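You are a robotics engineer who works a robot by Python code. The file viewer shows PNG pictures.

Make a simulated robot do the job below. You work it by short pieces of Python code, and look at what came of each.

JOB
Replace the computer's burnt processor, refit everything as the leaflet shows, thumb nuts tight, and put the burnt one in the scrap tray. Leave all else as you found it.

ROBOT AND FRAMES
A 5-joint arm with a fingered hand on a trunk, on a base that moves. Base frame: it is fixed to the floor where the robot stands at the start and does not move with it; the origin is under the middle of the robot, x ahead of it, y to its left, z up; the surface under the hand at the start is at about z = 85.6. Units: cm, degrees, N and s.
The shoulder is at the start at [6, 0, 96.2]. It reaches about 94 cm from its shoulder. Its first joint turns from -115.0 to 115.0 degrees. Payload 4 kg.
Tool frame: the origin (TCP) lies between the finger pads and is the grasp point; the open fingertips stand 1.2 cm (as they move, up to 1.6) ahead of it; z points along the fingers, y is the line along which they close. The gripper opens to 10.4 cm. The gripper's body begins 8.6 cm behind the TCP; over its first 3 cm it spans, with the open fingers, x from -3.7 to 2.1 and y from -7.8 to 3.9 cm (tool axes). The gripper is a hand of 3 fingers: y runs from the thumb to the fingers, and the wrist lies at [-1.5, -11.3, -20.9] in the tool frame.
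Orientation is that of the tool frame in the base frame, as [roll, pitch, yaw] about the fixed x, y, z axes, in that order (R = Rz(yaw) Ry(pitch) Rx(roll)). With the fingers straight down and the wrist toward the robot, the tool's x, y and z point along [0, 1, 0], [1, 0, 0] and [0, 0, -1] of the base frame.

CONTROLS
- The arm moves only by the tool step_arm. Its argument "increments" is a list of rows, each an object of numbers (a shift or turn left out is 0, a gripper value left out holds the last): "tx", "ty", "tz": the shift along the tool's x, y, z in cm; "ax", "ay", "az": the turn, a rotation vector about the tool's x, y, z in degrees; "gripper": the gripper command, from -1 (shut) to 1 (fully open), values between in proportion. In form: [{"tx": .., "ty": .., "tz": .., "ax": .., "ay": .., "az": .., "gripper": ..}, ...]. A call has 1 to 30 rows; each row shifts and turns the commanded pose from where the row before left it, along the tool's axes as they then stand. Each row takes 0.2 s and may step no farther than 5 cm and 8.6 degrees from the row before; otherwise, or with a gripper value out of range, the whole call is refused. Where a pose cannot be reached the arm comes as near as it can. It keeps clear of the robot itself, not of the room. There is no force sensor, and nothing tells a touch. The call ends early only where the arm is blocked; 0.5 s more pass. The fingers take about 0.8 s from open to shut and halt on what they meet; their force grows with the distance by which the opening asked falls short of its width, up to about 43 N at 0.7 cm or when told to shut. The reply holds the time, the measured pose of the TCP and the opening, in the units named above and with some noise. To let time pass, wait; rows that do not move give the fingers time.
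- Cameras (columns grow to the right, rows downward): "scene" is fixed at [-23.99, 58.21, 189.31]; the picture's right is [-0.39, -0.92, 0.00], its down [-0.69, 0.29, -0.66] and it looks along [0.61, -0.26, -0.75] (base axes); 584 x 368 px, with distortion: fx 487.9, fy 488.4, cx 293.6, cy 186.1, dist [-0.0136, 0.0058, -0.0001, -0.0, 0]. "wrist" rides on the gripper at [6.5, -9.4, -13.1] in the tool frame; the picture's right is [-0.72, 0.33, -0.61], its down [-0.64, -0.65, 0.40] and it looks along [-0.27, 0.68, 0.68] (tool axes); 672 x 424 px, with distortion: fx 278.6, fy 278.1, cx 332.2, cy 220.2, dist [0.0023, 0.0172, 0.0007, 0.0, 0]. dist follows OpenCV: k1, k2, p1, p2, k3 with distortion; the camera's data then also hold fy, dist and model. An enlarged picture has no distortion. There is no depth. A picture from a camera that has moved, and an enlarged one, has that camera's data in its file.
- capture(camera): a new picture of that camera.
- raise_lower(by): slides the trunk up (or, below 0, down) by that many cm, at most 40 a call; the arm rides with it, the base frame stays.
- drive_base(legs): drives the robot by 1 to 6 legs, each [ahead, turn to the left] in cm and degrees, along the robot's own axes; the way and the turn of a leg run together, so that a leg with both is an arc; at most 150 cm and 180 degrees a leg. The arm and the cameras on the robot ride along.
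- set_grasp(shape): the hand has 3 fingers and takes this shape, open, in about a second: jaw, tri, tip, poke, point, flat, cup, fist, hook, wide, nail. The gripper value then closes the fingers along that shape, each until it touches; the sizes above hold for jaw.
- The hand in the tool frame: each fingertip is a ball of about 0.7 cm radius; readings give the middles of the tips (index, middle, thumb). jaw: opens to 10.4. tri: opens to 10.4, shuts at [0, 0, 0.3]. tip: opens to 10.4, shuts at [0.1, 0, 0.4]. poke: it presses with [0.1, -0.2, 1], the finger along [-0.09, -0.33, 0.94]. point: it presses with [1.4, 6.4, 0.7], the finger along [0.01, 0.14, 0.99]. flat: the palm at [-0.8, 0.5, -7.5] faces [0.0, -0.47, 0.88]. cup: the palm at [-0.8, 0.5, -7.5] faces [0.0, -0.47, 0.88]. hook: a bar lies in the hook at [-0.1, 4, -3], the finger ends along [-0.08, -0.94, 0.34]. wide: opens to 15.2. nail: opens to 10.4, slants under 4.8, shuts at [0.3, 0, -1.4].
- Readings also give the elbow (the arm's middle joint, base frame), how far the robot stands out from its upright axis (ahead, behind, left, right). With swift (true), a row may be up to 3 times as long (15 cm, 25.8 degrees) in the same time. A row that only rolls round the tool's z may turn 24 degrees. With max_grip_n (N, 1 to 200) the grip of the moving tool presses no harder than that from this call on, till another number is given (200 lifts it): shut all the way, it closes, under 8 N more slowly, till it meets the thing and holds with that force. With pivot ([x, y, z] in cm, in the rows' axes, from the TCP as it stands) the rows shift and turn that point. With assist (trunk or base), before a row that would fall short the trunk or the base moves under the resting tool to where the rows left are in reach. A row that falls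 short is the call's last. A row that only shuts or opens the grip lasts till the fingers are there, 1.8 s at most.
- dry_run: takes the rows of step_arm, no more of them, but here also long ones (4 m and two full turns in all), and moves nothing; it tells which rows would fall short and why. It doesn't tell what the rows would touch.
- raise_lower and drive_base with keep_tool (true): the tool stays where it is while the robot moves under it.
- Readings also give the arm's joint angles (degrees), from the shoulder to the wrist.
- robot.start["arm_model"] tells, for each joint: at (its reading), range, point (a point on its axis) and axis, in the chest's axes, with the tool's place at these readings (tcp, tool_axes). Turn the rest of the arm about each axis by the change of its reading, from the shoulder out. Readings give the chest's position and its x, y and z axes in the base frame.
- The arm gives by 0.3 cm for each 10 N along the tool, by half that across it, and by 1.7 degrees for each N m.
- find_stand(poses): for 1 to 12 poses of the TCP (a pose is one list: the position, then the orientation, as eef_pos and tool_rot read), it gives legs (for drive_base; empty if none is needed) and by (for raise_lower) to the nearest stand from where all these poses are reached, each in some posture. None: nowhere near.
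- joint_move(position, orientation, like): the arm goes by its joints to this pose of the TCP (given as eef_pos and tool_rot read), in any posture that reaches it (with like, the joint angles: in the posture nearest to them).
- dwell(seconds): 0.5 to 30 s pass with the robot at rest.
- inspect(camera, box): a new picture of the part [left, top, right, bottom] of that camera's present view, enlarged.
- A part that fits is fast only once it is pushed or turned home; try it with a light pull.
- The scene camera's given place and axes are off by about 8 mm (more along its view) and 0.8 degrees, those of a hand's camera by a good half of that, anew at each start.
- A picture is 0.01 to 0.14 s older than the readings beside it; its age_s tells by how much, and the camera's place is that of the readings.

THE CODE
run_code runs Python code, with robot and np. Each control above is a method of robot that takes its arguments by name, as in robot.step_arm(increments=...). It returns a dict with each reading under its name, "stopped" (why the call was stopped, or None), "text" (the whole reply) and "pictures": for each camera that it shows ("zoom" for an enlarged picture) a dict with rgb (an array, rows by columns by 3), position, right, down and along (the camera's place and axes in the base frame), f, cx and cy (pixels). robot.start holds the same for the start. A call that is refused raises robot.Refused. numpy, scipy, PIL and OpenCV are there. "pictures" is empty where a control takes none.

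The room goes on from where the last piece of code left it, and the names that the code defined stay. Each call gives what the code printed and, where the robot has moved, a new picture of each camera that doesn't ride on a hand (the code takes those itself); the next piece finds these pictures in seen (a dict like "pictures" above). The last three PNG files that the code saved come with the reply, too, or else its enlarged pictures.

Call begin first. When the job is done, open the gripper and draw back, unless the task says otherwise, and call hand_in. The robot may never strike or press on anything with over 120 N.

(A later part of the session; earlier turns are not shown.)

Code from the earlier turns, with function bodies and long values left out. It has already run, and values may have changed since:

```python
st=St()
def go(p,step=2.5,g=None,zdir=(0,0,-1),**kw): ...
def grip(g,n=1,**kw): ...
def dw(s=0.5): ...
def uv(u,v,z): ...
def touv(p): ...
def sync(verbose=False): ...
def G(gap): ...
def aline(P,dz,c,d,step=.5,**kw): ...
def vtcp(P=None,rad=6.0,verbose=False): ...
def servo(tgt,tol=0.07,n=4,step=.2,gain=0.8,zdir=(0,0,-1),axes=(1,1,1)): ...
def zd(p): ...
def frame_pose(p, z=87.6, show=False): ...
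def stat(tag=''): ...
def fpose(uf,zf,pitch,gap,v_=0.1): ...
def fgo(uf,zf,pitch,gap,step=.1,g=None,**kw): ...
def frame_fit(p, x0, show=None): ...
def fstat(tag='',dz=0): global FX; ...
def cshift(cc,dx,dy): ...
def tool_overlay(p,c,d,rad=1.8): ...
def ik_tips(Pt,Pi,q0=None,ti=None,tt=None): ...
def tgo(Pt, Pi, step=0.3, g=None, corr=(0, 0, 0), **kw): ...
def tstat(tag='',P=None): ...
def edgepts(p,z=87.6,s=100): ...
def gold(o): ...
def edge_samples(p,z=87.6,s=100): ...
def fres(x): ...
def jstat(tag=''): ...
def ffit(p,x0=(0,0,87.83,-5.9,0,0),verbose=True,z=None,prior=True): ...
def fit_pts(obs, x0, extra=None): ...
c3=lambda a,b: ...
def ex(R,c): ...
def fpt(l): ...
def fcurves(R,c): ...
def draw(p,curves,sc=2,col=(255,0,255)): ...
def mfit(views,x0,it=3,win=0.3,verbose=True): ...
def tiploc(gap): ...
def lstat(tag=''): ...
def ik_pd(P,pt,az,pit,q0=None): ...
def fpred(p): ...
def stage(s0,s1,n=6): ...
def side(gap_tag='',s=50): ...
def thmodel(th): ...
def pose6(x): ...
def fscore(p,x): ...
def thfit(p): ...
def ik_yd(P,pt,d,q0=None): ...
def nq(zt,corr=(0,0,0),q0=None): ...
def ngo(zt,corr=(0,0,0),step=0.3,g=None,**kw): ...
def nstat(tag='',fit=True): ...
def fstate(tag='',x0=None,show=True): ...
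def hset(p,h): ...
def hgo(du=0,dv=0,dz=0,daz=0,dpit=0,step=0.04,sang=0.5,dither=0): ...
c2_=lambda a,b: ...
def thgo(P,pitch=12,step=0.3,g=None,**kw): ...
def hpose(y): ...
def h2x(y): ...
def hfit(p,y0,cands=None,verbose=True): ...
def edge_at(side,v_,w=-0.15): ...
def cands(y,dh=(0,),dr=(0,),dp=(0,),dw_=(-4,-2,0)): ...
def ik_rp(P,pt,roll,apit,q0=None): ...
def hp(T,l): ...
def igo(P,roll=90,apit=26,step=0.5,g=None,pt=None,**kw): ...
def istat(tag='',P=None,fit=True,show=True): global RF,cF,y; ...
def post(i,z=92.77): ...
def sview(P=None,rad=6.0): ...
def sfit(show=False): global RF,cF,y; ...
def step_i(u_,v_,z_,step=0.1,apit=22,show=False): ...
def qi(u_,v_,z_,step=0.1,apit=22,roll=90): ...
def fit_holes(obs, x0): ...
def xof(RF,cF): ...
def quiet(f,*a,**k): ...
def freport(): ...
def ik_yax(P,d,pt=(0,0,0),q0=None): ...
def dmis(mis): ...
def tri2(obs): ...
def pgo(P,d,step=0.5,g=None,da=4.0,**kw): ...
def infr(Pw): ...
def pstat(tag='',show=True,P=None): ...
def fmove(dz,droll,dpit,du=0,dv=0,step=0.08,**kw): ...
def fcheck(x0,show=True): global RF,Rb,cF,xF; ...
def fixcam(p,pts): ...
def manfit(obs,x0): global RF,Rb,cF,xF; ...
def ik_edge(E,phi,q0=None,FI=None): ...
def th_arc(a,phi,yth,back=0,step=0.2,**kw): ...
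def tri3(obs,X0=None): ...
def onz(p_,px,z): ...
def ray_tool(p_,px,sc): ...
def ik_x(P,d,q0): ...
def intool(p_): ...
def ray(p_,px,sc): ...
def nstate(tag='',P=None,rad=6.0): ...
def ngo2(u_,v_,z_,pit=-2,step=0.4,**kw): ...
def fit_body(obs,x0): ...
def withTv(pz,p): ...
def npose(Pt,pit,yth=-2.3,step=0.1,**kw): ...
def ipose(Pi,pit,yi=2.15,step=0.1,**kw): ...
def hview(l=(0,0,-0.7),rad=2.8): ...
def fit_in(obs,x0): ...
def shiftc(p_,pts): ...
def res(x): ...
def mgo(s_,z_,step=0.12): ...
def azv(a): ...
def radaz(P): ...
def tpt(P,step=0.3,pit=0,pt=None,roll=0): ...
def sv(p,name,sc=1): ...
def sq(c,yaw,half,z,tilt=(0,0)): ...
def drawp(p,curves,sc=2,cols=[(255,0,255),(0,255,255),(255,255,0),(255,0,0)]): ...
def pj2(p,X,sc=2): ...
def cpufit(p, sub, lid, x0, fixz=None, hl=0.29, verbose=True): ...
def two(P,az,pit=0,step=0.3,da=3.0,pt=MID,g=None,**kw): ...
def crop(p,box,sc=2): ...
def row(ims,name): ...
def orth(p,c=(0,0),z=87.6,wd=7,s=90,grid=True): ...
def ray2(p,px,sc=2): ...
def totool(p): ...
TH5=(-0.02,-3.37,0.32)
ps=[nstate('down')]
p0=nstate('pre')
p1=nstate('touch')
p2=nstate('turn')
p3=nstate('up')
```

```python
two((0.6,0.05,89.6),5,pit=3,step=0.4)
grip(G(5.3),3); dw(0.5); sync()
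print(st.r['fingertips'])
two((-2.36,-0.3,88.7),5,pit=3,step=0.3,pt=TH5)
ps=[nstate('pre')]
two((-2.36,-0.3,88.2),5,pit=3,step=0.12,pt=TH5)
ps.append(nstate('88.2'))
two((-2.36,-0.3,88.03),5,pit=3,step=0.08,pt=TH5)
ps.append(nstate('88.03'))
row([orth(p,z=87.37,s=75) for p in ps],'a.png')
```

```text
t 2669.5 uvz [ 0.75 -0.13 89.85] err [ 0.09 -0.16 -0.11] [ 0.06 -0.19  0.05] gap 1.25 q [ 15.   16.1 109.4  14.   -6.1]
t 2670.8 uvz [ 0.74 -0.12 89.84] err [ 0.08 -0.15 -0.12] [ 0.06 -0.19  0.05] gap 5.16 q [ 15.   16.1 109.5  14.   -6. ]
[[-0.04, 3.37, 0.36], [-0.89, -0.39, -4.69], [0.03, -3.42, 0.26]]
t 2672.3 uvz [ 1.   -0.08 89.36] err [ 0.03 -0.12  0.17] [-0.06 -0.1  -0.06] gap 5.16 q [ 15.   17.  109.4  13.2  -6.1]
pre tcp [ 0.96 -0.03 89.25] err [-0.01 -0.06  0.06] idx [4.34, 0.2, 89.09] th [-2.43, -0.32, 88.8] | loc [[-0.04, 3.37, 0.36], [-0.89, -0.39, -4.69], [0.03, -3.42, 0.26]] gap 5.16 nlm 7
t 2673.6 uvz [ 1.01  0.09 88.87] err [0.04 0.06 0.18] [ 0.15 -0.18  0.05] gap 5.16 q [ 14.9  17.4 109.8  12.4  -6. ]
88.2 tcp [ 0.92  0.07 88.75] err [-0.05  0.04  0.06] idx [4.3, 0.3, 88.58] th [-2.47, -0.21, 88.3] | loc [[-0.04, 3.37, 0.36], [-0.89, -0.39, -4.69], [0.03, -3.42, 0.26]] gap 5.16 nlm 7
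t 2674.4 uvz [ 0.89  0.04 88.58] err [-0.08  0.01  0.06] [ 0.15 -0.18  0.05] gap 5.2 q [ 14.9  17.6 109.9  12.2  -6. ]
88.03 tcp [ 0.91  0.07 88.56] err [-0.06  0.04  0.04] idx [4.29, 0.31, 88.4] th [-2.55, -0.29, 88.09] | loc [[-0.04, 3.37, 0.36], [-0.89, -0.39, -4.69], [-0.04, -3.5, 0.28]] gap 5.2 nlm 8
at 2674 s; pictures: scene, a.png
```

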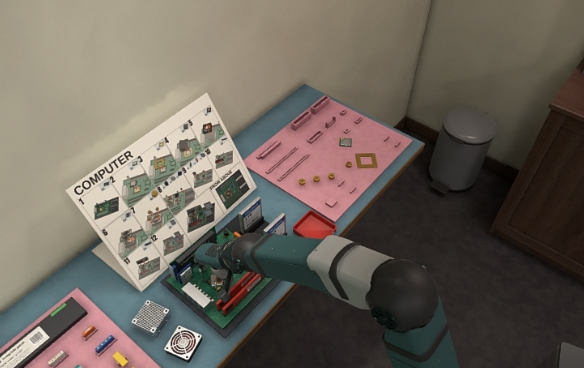

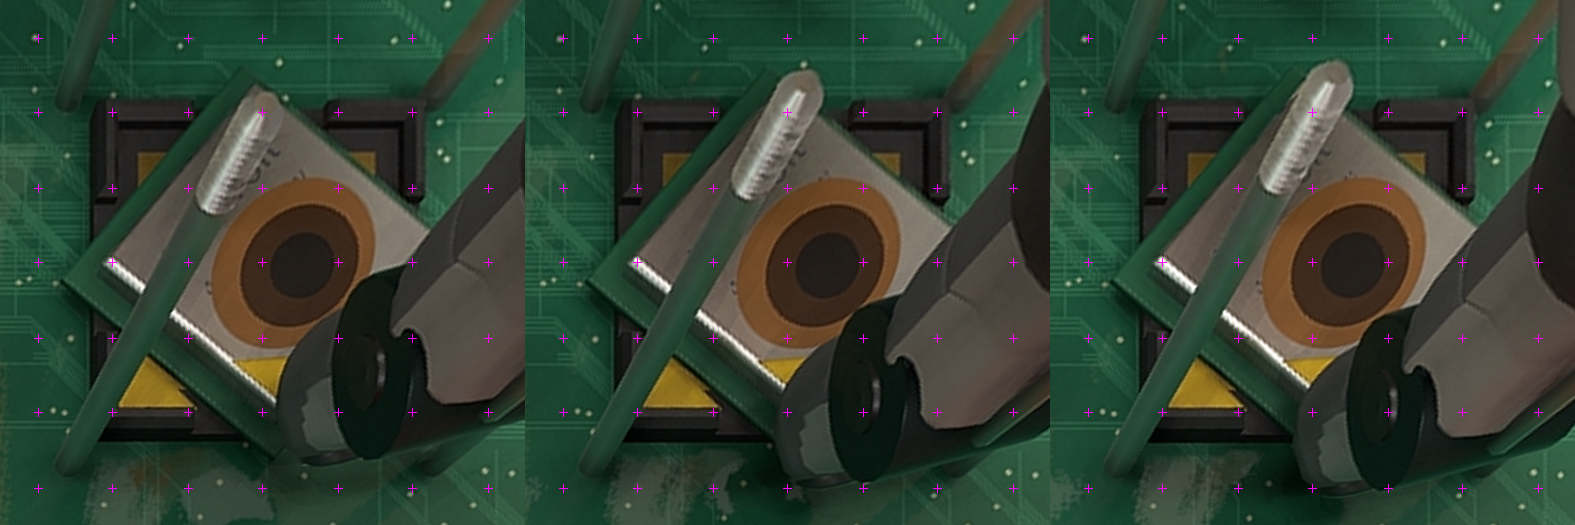

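```python
def seesaw(u_,v_=-0.3,zs=(88.2,88.03)):
    cur=hp(st.Tc,TH5)
    two((cur[0],cur[1],88.7),5,pit=3,step=0.3,pt=TH5)
    two((u_,v_,88.7),5,pit=3,step=0.3,pt=TH5)
    ps=[nstate('pre')]
    for z in zs:
        two((u_,v_,z),5,pit=3,step=0.1,pt=TH5)
        ps.append(nstate(str(z)))
    row([orth(p,z=87.37,s=75) for p in ps],'a.png')
seesaw(-2.12)
```

```text
t 2675.3 uvz [ 0.91  0.08 89.14] err [-0.07  0.05 -0.05] [ 0.15 -0.18  0.05] gap 5.28 q [ 14.9  17.  109.6  13.1  -6. ]
t 2675.8 uvz [ 1.15  0.12 89.26] err [-0.06  0.09  0.07] [ 0.15 -0.18  0.05] gap 5.28 q [ 14.9  17.3 108.9  13.4  -6. ]
pre tcp [ 1.21  0.06 89.26] err [-0.    0.03  0.07] idx [4.59, 0.3, 89.1] th [-2.25, -0.3, 88.79] | loc [[-0.04, 3.37, 0.36], [-0.89, -0.39, -4.69], [-0.04, -3.5, 0.28]] gap 5.28 nlm 8
t 2677.3 uvz [ 1.16  0.09 88.67] err [-0.05  0.05 -0.02] [ 0.06 -0.19  0.04] gap 5.22 q [ 14.9  17.9 109.2  12.6  -6. ]
88.2 tcp [ 1.22  0.09 88.7 ] err [0.01 0.06 0.  ] idx [4.6, 0.32, 88.54] th [-2.12, -0.27, 88.23] | loc [[-0.04, 3.37, 0.36], [-0.89, -0.39, -4.69], [-0.05, -3.38, 0.28]] gap 5.22 nlm 7
t 2678.0 uvz [ 1.26  0.04 88.67] err [0.05 0.01 0.15] [-0.04 -0.1   0.04] gap 5.2 q [ 14.9  18.  109.2  12.6  -6. ]
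88.03 tcp [ 1.2   0.08 88.62] err [-0.01  0.05  0.1 ] idx [4.58, 0.31, 88.46] th [-2.14, -0.28, 88.16] | loc [[-0.04, 3.37, 0.36], [-0.89, -0.39, -4.69], [-0.05, -3.38, 0.28]] gap 5.2 nlm 7
at 2678 s; pictures: scene, a.png
```

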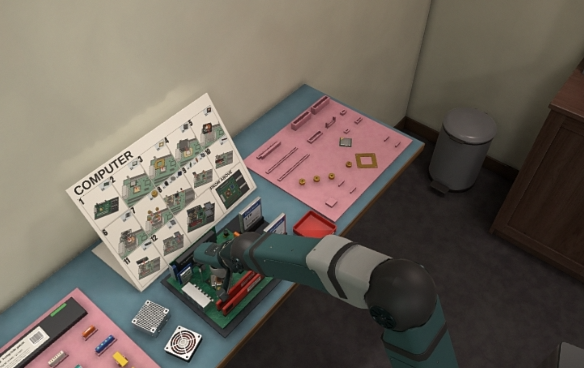

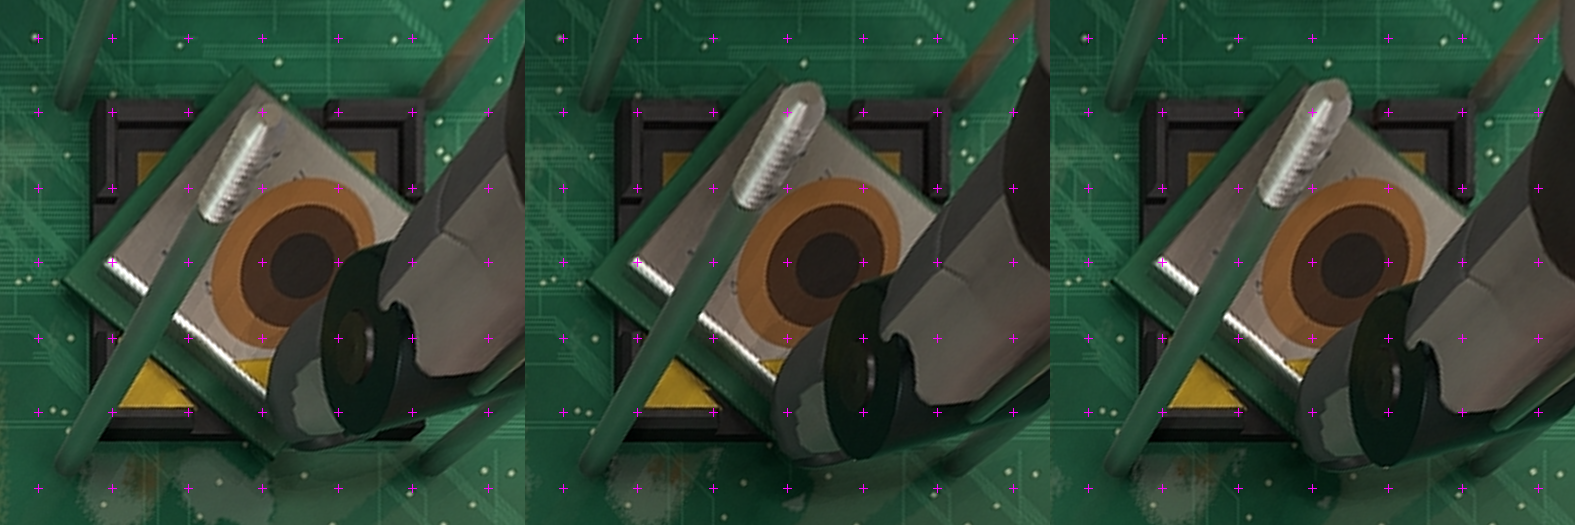

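```python
ps=[]
for u_,z in ((-2.12,87.85),(-2.25,87.85),(-2.37,87.85)):
    two((u_,-0.3,z),5,pit=3,step=0.06,pt=TH5)
    ps.append(nstate(str(u_)))
row([orth(p,z=87.37,s=75) for p in ps],'a.png')
```

```text
t 2679.3 uvz [ 1.27 -0.   88.68] err [ 0.06 -0.04  0.34] [0.05 0.01 0.03] gap 5.25 q [ 15.   18.1 108.9  13.   -6. ]
-2.12 tcp [ 1.21  0.03 88.64] err [-0.   -0.    0.29] idx [4.59, 0.26, 88.45] th [-2.13, -0.33, 88.19] | loc [[-0.04, 3.37, 0.36], [-0.89, -0.39, -4.69], [-0.05, -3.38, 0.28]] gap 5.25 nlm 7
t 2680.4 uvz [ 1.11  0.12 88.4 ] err [0.03 0.09 0.06] [-0.15 -0.11  0.04] gap 5.5 q [ 15.   18.  109.5  12.4  -6.1]
-2.25 tcp [ 1.05  0.03 88.4 ] err [-0.04 -0.01  0.05] idx [4.42, 0.26, 88.21] th [-2.47, -0.34, 87.91] | loc [[-0.04, 3.37, 0.36], [-0.89, -0.39, -4.69], [-0.03, -3.55, 0.31]] gap 5.5 nlm 7
t 2681.5 uvz [ 1.05  0.19 88.32] err [ 0.09  0.15 -0.02] [-0.06 -0.1   0.04] gap 5.21 q [ 14.9  17.8 109.8  12.2  -6. ]
-2.37 tcp [ 0.97  0.14 88.4 ] err [0.01 0.1  0.06] idx [4.35, 0.37, 88.23] th [-2.37, -0.05, 88.02] | loc [[-0.04, 3.37, 0.36], [-0.89, -0.39, -4.69], [0.12, -3.36, 0.19]] gap 5.21 nlm 7
at 2681 s; pictures: scene, a.png
```

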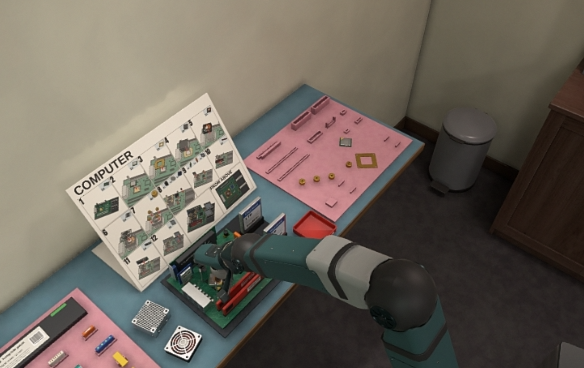

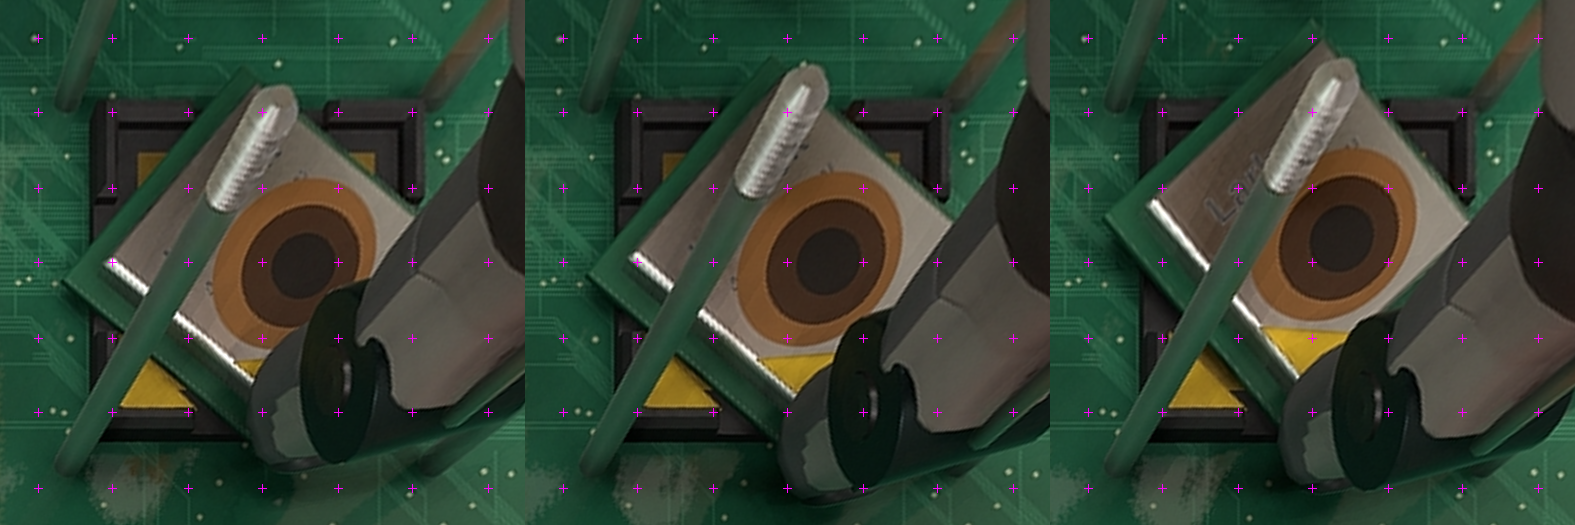

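```python
b0=sview(uv(0,0,87.6),rad=4.2)
two((-2.5,-0.25,88.8),5,pit=3,step=0.2,pt=TH5)
two((-2.5,-0.25,92.5),5,pit=3,step=0.8,pt=TH5)
p1=nstate('up')
two((-2.5,-0.25,96),0,pit=0,step=1.5,pt=TH5)
go(uv(0,-6,100),step=2.5)
b=sview(uv(0,0,87.6),rad=4.2)
sv(b0,'a.png',2);sv(b,'b.png',2)
row([orth(p1,z=87.55,s=110),orth(b,z=87.55,s=110)],'c.png')
```

```text
t 2682.8 uvz [ 0.9   0.06 89.46] err [ 0.07 -0.02  0.17] [-0.08 -0.1   0.04] gap 5.21 q [ 15.   16.8 109.5  13.5  -6.1]
t 2684.2 uvz [ 0.96  0.1  92.97] err [ 0.13  0.01 -0.02] [-0.08 -0.2  -0.16] gap 5.21 q [ 15.   14.1 106.7  19.   -6.1]
up tcp [ 0.92 -0.01 93.  ] err [ 0.09 -0.09  0.01] idx [4.3, 0.22, 92.83] th [-2.42, -0.36, 92.58] | loc [[-0.04, 3.37, 0.36], [-0.89, -0.39, -4.69], [-0.05, -3.38, 0.25]] gap 5.21 nlm 9
t 2685.2 uvz [ 0.99 -0.21 96.3 ] err [ 0.12  0.02 -0.02] [-0.01 -0.2  -0.07] gap 5.21 q [ 15.6  13.2 101.2  28.3  -0.5]
t 2686.4 uvz [-0.03 -5.93 99.9 ] err [-0.03  0.07 -0.1 ] [ 0.1  -0.01 -0.13] gap 5.21 q [21.4 10.5 98.9 33.6  0.1]
at 2686 s; pictures: scene, a.png, b.png, c.png
```

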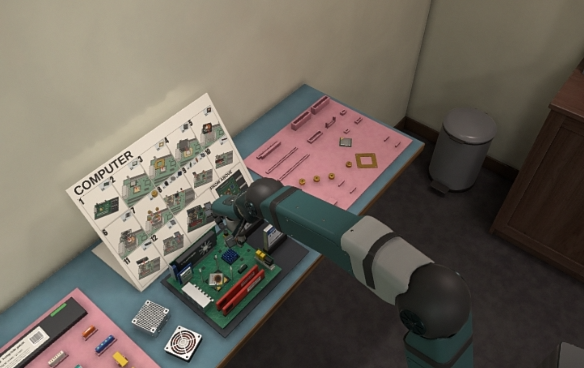

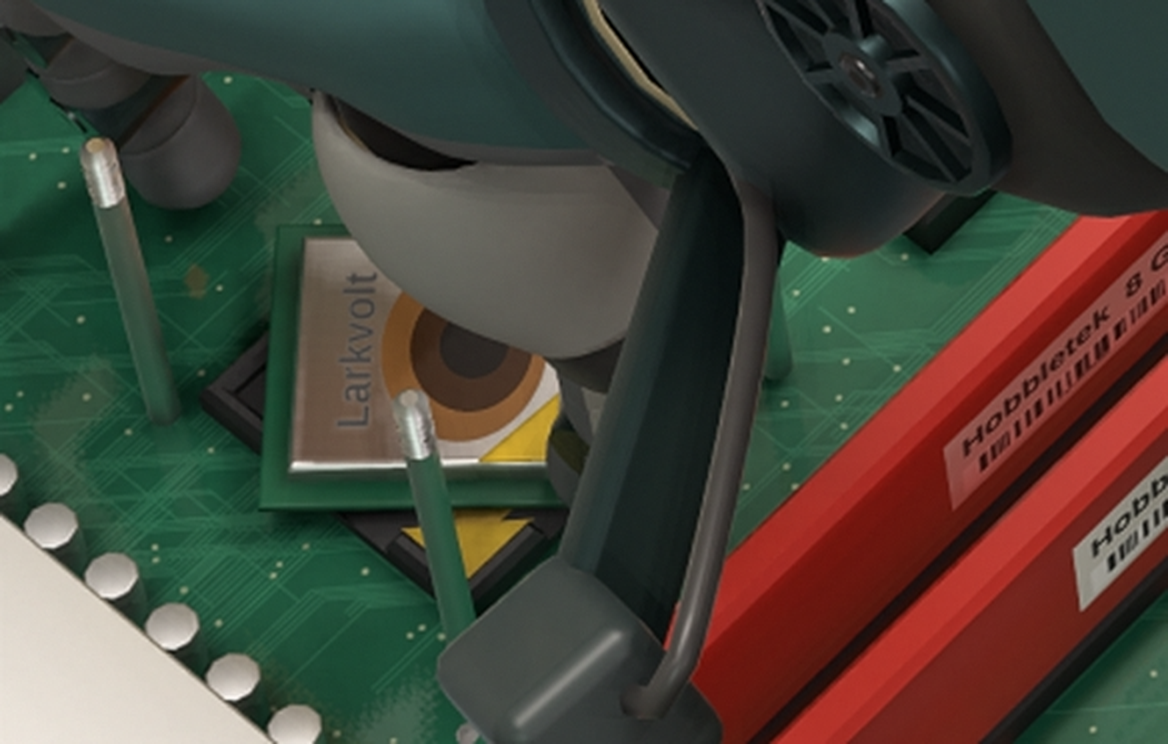

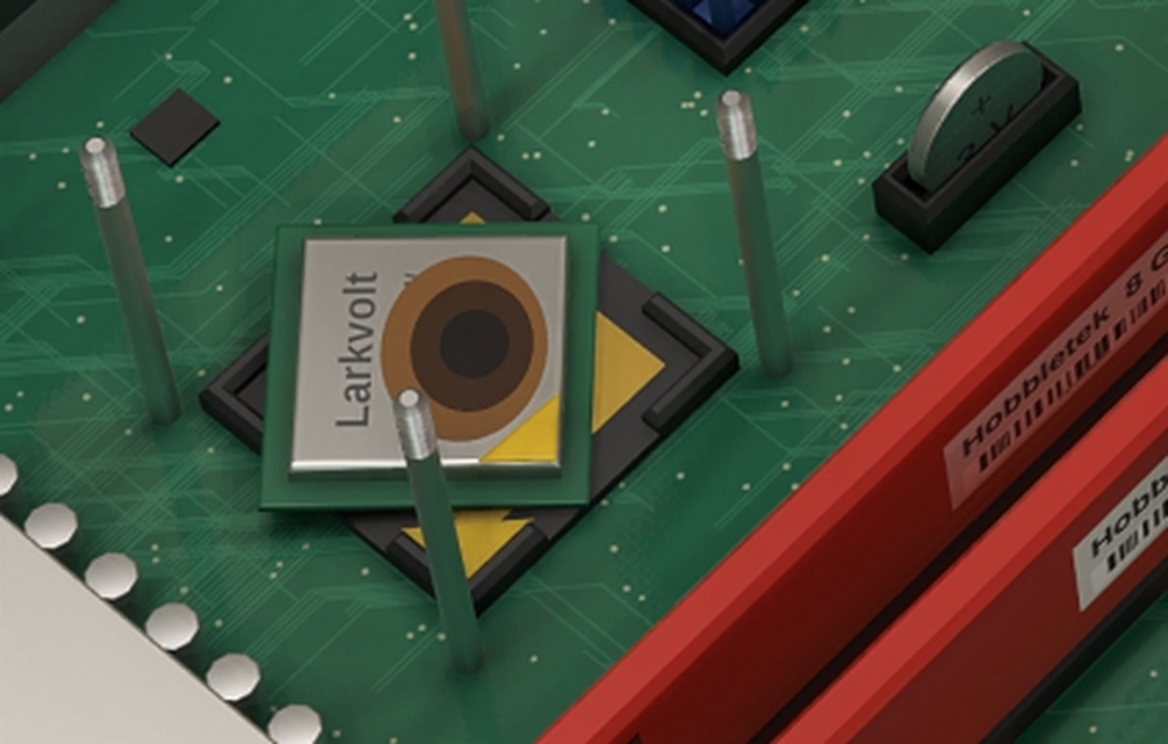

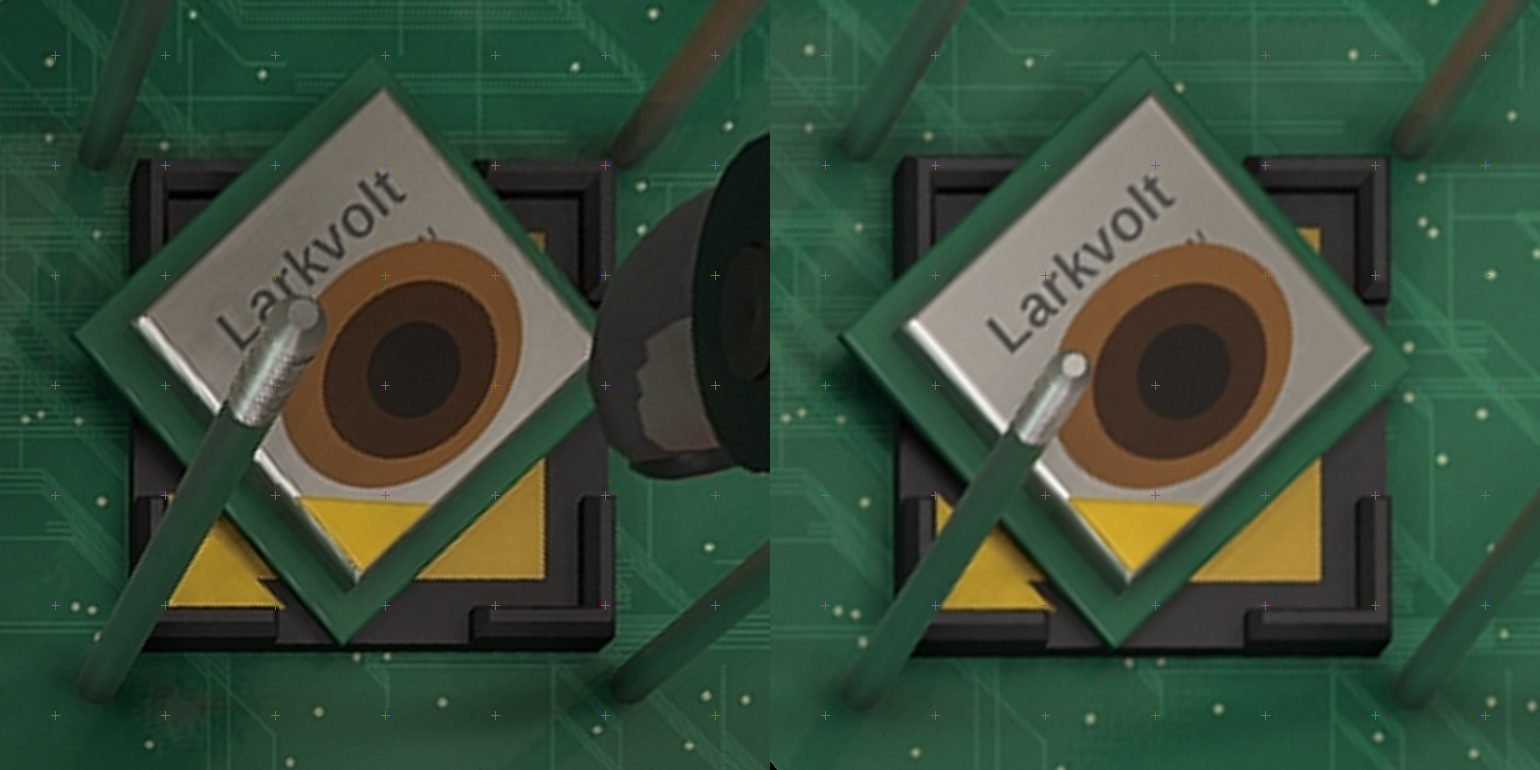

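```python
x=cpufit(b,{0:(276,224),1:(260,506),2:(592,504),3:(599,224)},{0:(306,238),1:(292,460),2:(560,462),3:(567,237)},[0.3,0.3,-48,87.5,0.03,0.03],fixz=(87.5,0.04))
print([np.round(touv(P),2) for P in sq(x[:2],x[2],1.865,x[3],x[4:6])[:4]])
```

```text
[  0.31   0.22 -46.2   87.54   0.08   0.07] [ 1.3 -1.5  2.7 -1.7 -0.3  0.3  0.5 -0.5  0.7  0.4  3.6  1.4 -4.2 -0.5 -4.4  2.2  1.   0.4  0.4]
[array([ 2.95,  0.16, 87.75]), array([ 0.37,  2.86, 87.73]), array([-2.33,  0.28, 87.33]), array([ 0.26, -2.42, 87.35])]
at 2686 s; pictures: none, as the robot has not moved
```

```python
def cage(c0,az0,c1,az1,gopen=4.6,gshut=2.4,N=3,z=88.17,pit=1.0,zup=89.0):
    two((c0[0],c0[1],zup),az0,pit=pit,step=0.5,g=G(gopen),pt=(0,-0.03,0.35))
    two((c0[0],c0[1],z),az0,pit=pit,step=0.2,pt=(0,-0.03,0.35))
    pa=nstate('down')
    grip(G(gshut),2,max_grip_n=N); dw(0.5)
    pb=nstate('shut')
    if c1 is not None:
        two((c1[0],c1[1],z),az1,pit=pit,step=0.1,da=2.0,pt=(0,-0.03,0.35))
    pc=nstate('turned')
    row([orth(p,c=(0.5,0),z=87.5,s=75) for p in (pa,pb,pc)],'a.png')
    return pc
grip(G(4.6),1)
two((0.31,0.22,97),11,pit=1,step=2.0,pt=(0,-0.03,0.35))
two((0.31,0.22,93),11,pit=1,step=1.5,pt=(0,-0.03,0.35))
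sync()
pc=cage((0.31,0.22),11,(0.6,0.2),-2)
```

```text
t 2687.2 uvz [ 0.04 -5.82 99.81] err [ 0.04  0.18 -0.19] [ 0.    0.   -0.13] gap 4.63 q [21.5 10.6 98.7 33.7  0. ]
t 2689.0 uvz [ 0.39  0.24 97.34] err [ 0.07 -0.03 -0.01] [-0.06  0.1  -0.15] gap 4.56 q [ 14.4  11.4 102.   28.  -12.7]
t 2690.2 uvz [ 0.55  0.23 93.36] err [ 0.22 -0.04  0.01] [ 0.15  0.14 -0.35] gap 4.56 q [ 14.4  13.9 105.5  22.1 -12.6]
t 2692.3 uvz [ 0.22  0.3  89.31] err [-0.1   0.02 -0.04] [ 0.05  0.12 -0.15] gap 4.56 q [ 14.3  16.7 109.   15.7 -12.5]
t 2693.6 uvz [ 0.24  0.33 88.49] err [-0.09  0.06 -0.03] [ 0.05  0.12 -0.15] gap 4.56 q [ 14.3  17.4 109.4  14.6 -12.5]
down tcp [ 0.33  0.24 88.45] err [ 0.   -0.04 -0.06] idx [3.26, 0.74, 88.1] th [-2.68, -0.4, 88.12] | loc [[0.0, 2.97, 0.41], [-0.89, -0.39, -4.69], [-0.02, -3.08, 0.29]] gap 4.56 nlm 6
t 2694.7 uvz [ 0.29  0.32 88.5 ] err [-0.04  0.05 -0.02] [ 0.05  0.12 -0.15] gap 2.96 q [ 14.3  17.4 109.4  14.7 -12.6]
shut tcp [ 0.28  0.24 88.58] err [-0.04 -0.04  0.06] idx [2.05, 0.5, 88.37] th [-1.73, -0.2, 88.36] | loc [[-0.04, 1.78, 0.24], [-0.96, -0.43, -5.28], [-0.03, -2.06, 0.2]] gap 2.69 nlm 6
t 2697.3 uvz [ 0.54  0.08 88.53] err [-0.09 -0.11  0.01] [-0.44  0.01  0.5 ] gap 2.44 q [ 15.4  17.7 109.   15.3   1.6]
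turned tcp [ 0.49  0.07 88.58] err [-0.13 -0.12  0.06] idx [2.36, 0.03, 88.19] th [-1.73, -0.18, 88.26] | loc [[0.0, 1.86, 0.42], [-0.9, -0.43, -4.71], [-0.32, -2.22, 0.27]] gap 2.44 nlm 9
at 2697 s; pictures: scene, a.png
```

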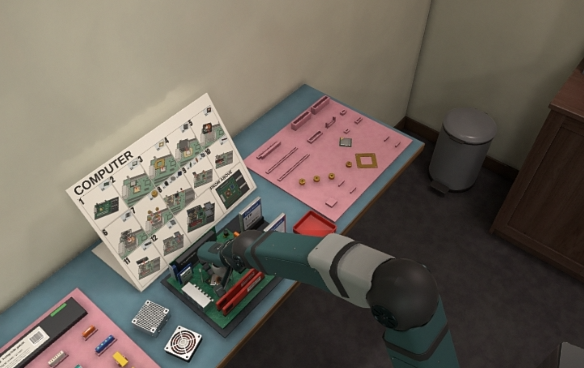

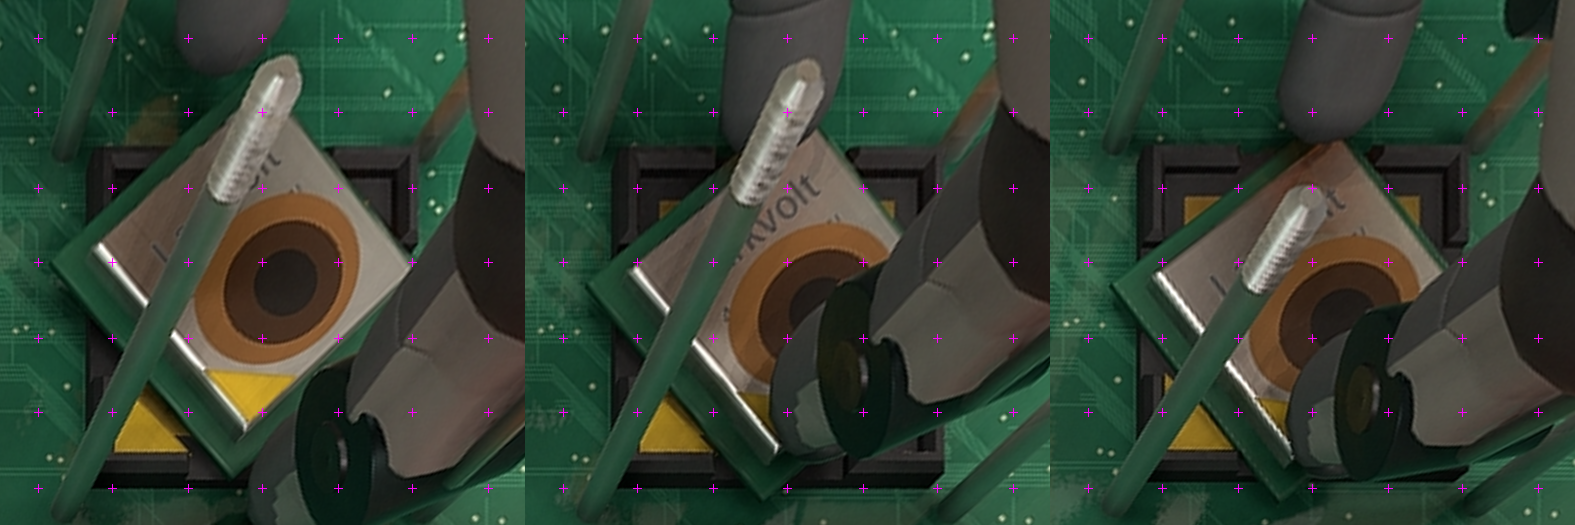

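```python
PT0=(0,-0.03,0.35)
two((0.1,0.0,88.2),-1,pit=1,step=0.15,pt=PT0)
two((0.05,0.0,88.2),12,pit=1,step=0.1,da=2.0,pt=PT0)
pa=nstate('ccw')
two((0.05,0.0,89.0),10,pit=1,step=0.25,pt=PT0)
grip(G(4.8),2)
two((0.0,0.0,89.2),6,pit=0,step=0.25,pt=PT0)
pb=nstate('open')
row([orth(p,z=87.37,s=110) for p in (pa,pb)],'a.png')
```

```text
t 2698.6 uvz [ 0.21  0.02 88.5 ] err [ 0.09  0.02 -0.05] [-0.1   0.2   0.12] gap 2.37 q [ 15.4  17.1 109.7  15.4   0.9]
t 2700.7 uvz [ 0.26  0.05 88.54] err [ 0.2  -0.01 -0.01] [ 0.08  0.23 -0.15] gap 2.47 q [ 14.4  17.  109.7  14.7 -14.1]
ccw tcp [ 0.12  0.07 88.67] err [0.06 0.02 0.12] idx [1.86, 0.46, 88.42] th [-1.7, -0.46, 88.37] | loc [[0.06, 1.78, 0.27], [-0.9, -0.43, -4.71], [-0.1, -1.9, 0.29]] gap 2.47 nlm 6
t 2702.0 uvz [-0.02  0.09 89.37] err [-0.08  0.04  0.02] [-0.12  0.19 -0.07] gap 2.27 q [ 14.6  16.3 109.3  16.  -11.8]
t 2703.1 uvz [-0.05  0.07 89.38] err [-0.12  0.02  0.03] [-0.12  0.19 -0.07] gap 4.6 q [ 14.6  16.3 109.4  16.  -11.9]
t 2704.0 uvz [-0.04  0.21 89.55] err [-0.06  0.18  0.  ] [-0.07  0.09  0.02] gap 4.6 q [ 14.8  16.5 108.4  17.9  -7.2]
open tcp [-0.03  0.14 89.54] err [-0.05  0.11 -0.01] idx [3.04, 0.42, 89.14] th [-3.18, -0.2, 89.24] | loc [[-0.01, 3.08, 0.41], [-0.9, -0.43, -4.71], [0.02, -3.17, 0.3]] gap 4.6 nlm 6
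at 2704 s; pictures: scene, a.png
```

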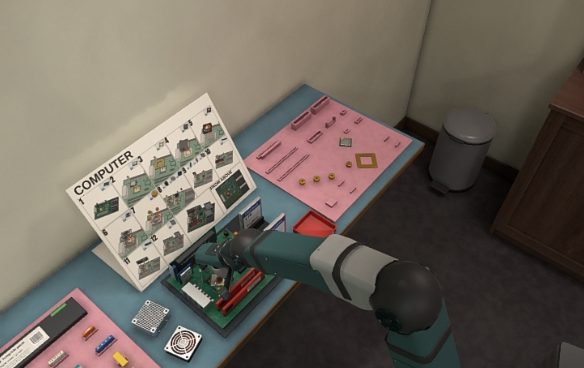

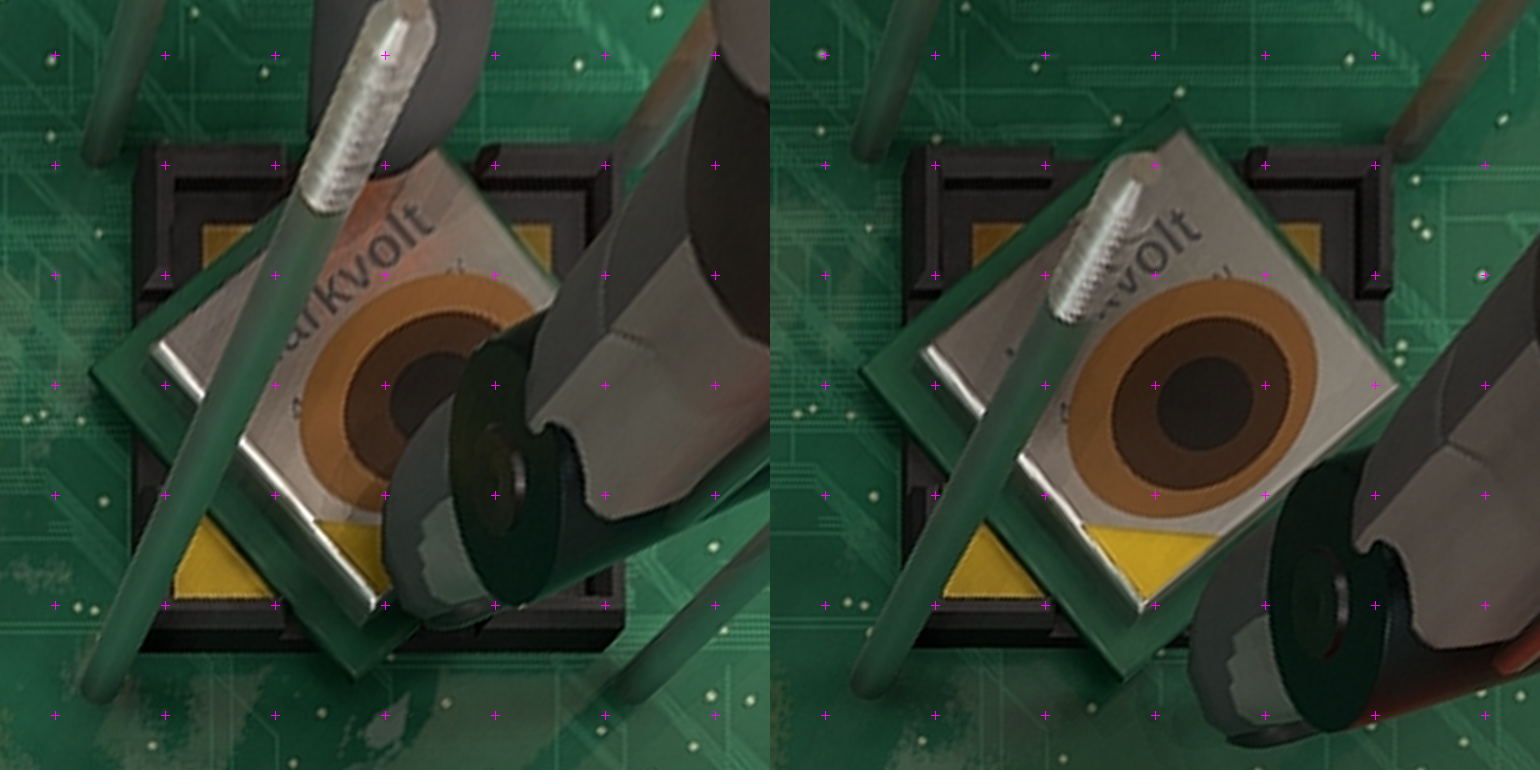

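```python
sync()
two((-0.02,0.05,88.5),-3,pit=0,step=0.25,pt=PT0)
pa=nstate('mid')
two((-0.02,0.05,87.9),-3,pit=0,step=0.15,pt=PT0)
pb=nstate('down')
row([crop(p,(170,90,430,370),2.4) for p in (pa,pb)],'a.png')
```

```text
t 2705.0 uvz [-0.11  0.2  88.86] err [-0.12  0.17  0.01] [0.04 0.1  0.13] gap 4.6 q [ 15.4  16.9 109.4  16.7   3.3]
mid tcp [-0.09  0.21 88.73] err [-0.1   0.17 -0.12] idx [2.99, 0.06, 88.32] th [-3.25, 0.4, 88.43] | loc [[-0.01, 3.08, 0.41], [-0.9, -0.43, -4.71], [0.02, -3.17, 0.3]] gap 4.6 nlm 8
t 2706.3 uvz [ 0.01  0.13 88.25] err [0.  0.1 0. ] [-0.06  0.    0.13] gap 4.59 q [ 15.5  17.5 109.6  15.9   3.1]
down tcp [-0.03  0.04 88.23] err [-0.04  0.01 -0.02] idx [3.05, -0.11, 87.81] th [-3.19, 0.23, 87.93] | loc [[-0.01, 3.08, 0.41], [-0.9, -0.43, -4.71], [0.02, -3.17, 0.3]] gap 4.59 nlm 8
at 2706 s; pictures: scene, a.png
```

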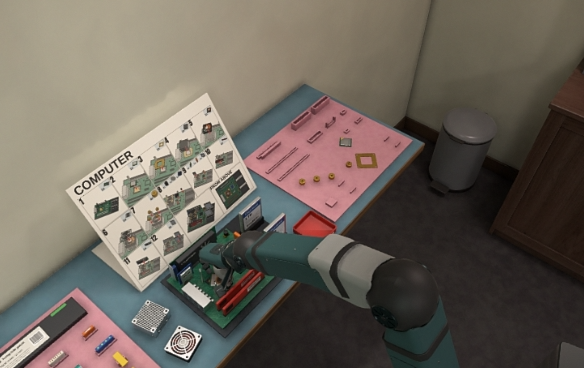

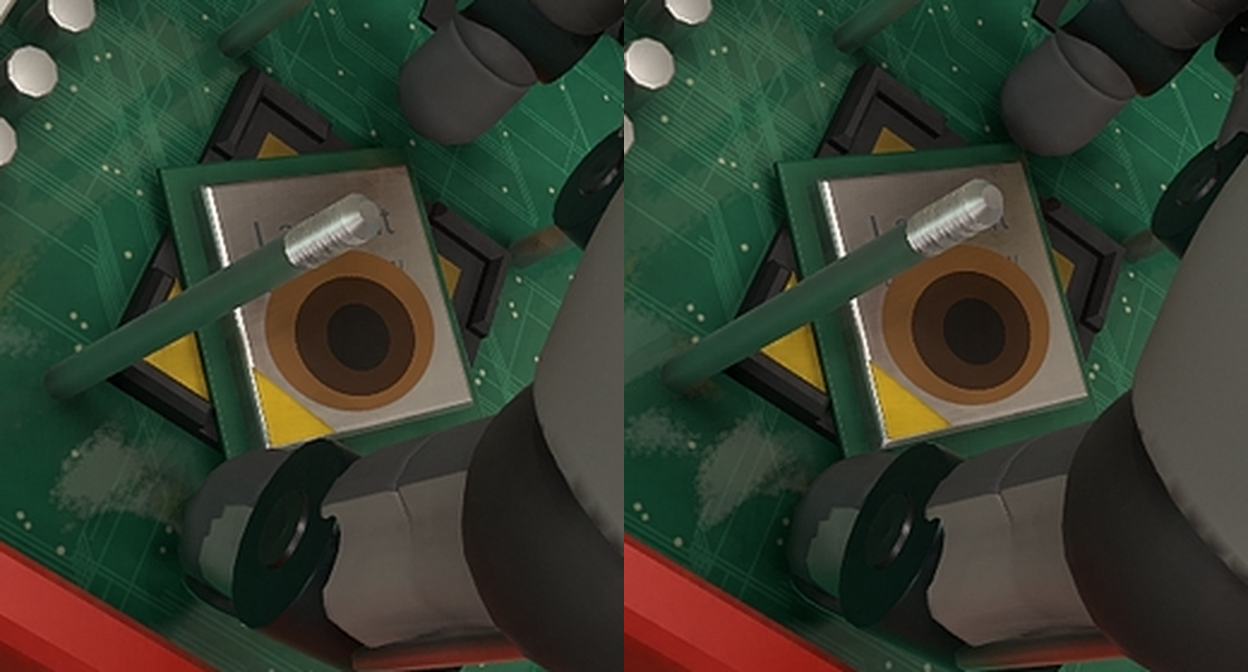

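```python
two((0.03,0.03,87.86),-3.5,pit=0,step=0.15,pt=PT0)
grip(-1,1,max_grip_n=12); dw(0.5)
pa=nstate('shut')
two((0.03,0.03,88.45),-3.5,pit=0,step=0.12,pt=PT0)
pb=nstate('lift')
row([crop(p,(170,90,430,370),2.4) for p in (pa,pb)],'a.png')
sv(sview(uv(0,0,87.6),rad=4.2),'b.png',2)
```

```text
t 2706.9 uvz [ 0.04  0.13 88.2 ] err [-0.02  0.12 -0.01] [-0.19  0.01  0.13] gap 4.62 q [ 15.6  17.5 109.7  15.7   3.5]
t 2708.0 uvz [ 0.06  0.12 88.3 ] err [0.   0.1  0.09] [-0.2  -0.09  0.13] gap 3.71 q [ 15.6  17.5 109.6  15.8   3.5]
shut tcp [ 0.04  0.04 88.29] err [-0.01  0.02  0.08] idx [2.45, -0.02, 87.87] th [-2.34, 0.27, 88.02] | loc [[0.06, 2.4, 0.42], [-0.94, -0.29, -5.61], [0.09, -2.39, 0.27]] gap 3.49 nlm 9
t 2710.0 uvz [-0.07  0.13 88.83] err [-0.13  0.11  0.03] [-0.21  0.01  0.13] gap 3.05 q [ 15.5  17.1 109.2  16.6   3.5]
lift tcp [ 0.08  0.07 88.75] err [ 0.02  0.06 -0.04] idx [2.4, -0.01, 88.32] th [-2.12, 0.22, 88.44] | loc [[0.03, 2.32, 0.44], [-0.93, -0.3, -5.92], [0.01, -2.2, 0.31]] gap 3.05 nlm 10
at 2710 s; pictures: scene, a.png, b.png
```

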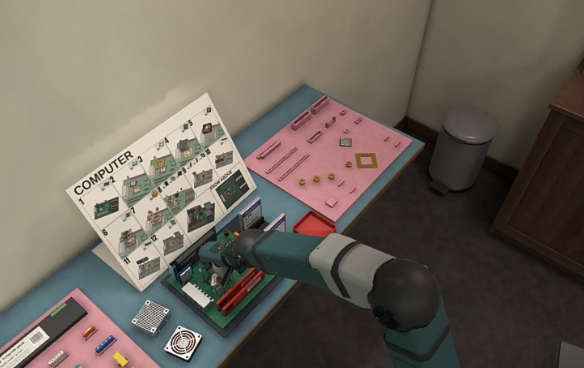

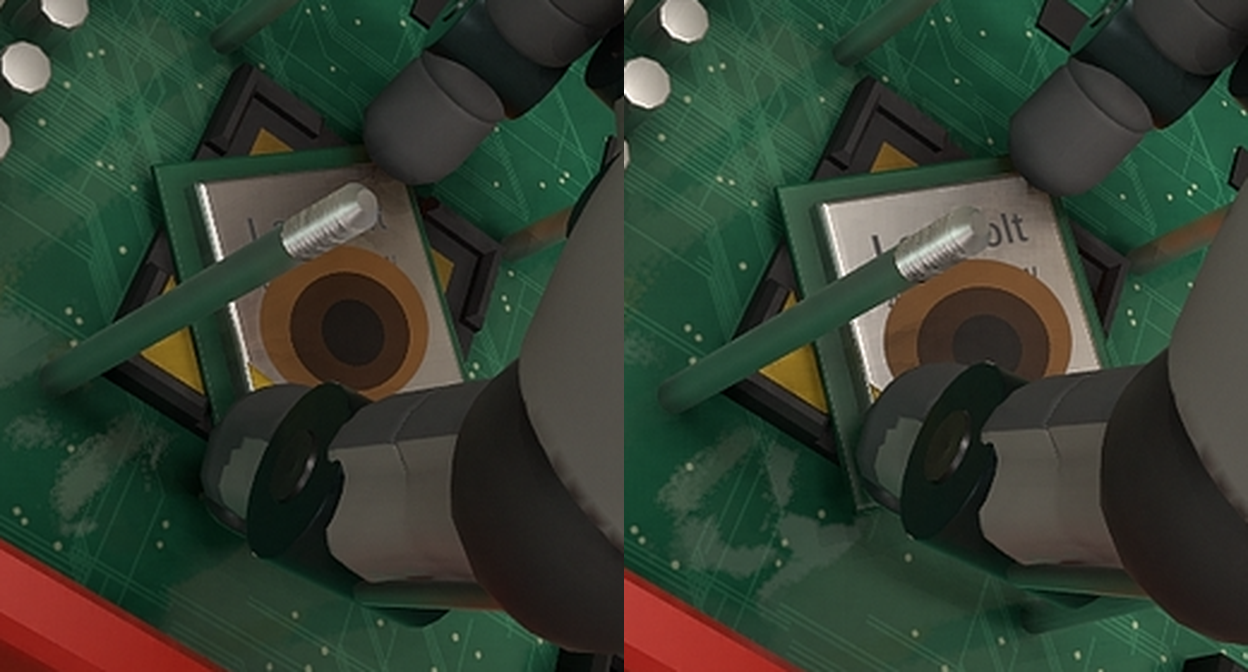

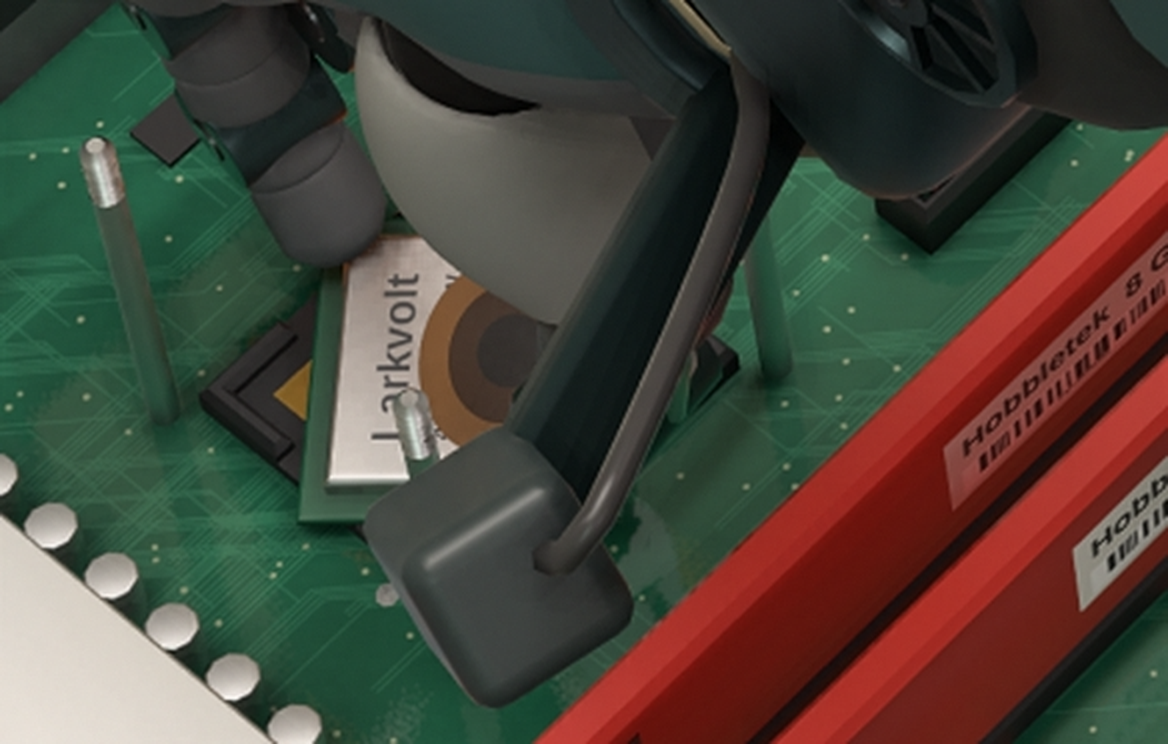

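```python
IX=(0.03,2.3,0.42)
cur=hp(st.Tc,IX); print(cur)
two((cur[0],cur[1],cur[2]),-3,pit=2.5,step=0.1,da=1.0,pt=IX)
pa=nstate('pitched')
two((cur[0]+1.05,cur[1]+0.05,cur[2]),-2,pit=2.5,step=0.12,pt=IX)
pb=nstate('moved')
row([orth(p,c=(0.5,0),z=87.5,s=100) for p in (pa,pb)],'a.png')
sv(sview(uv(0,0,87.6),rad=4.2),'b.png',2)
```

```text
[ 2.36 -0.08 88.38]
t 2710.9 uvz [-0.07  0.07 88.85] err [-0.11  0.08  0.15] [ 0.05  0.1  -0.16] gap 3.04 q [ 15.6  16.3 111.2  13.    3.3]
pitched tcp [ 0.08  0.01 88.75] err [0.04 0.02 0.05] idx [2.25, -0.1, 88.48] th [-2.09, 0.14, 88.45] | loc [[-0.01, 2.15, 0.37], [-0.93, -0.3, -5.92], [0.0, -2.19, 0.21]] gap 3.04 nlm 10
t 2713.2 uvz [ 1.17  0.05 88.75] err [0.08 0.03 0.05] [ 0.17 -0.11 -0.23] gap 3.04 q [ 15.4  17.8 109.1  13.7   2.4]
moved tcp [ 1.1   0.09 88.74] err [0.01 0.08 0.04] idx [3.29, 0.06, 88.41] th [-1.1, 0.28, 88.37] | loc [[0.05, 2.17, 0.43], [-0.93, -0.3, -5.92], [0.1, -2.22, 0.28]] gap 3.04 nlm 9
at 2713 s; pictures: scene, a.png, b.png
```

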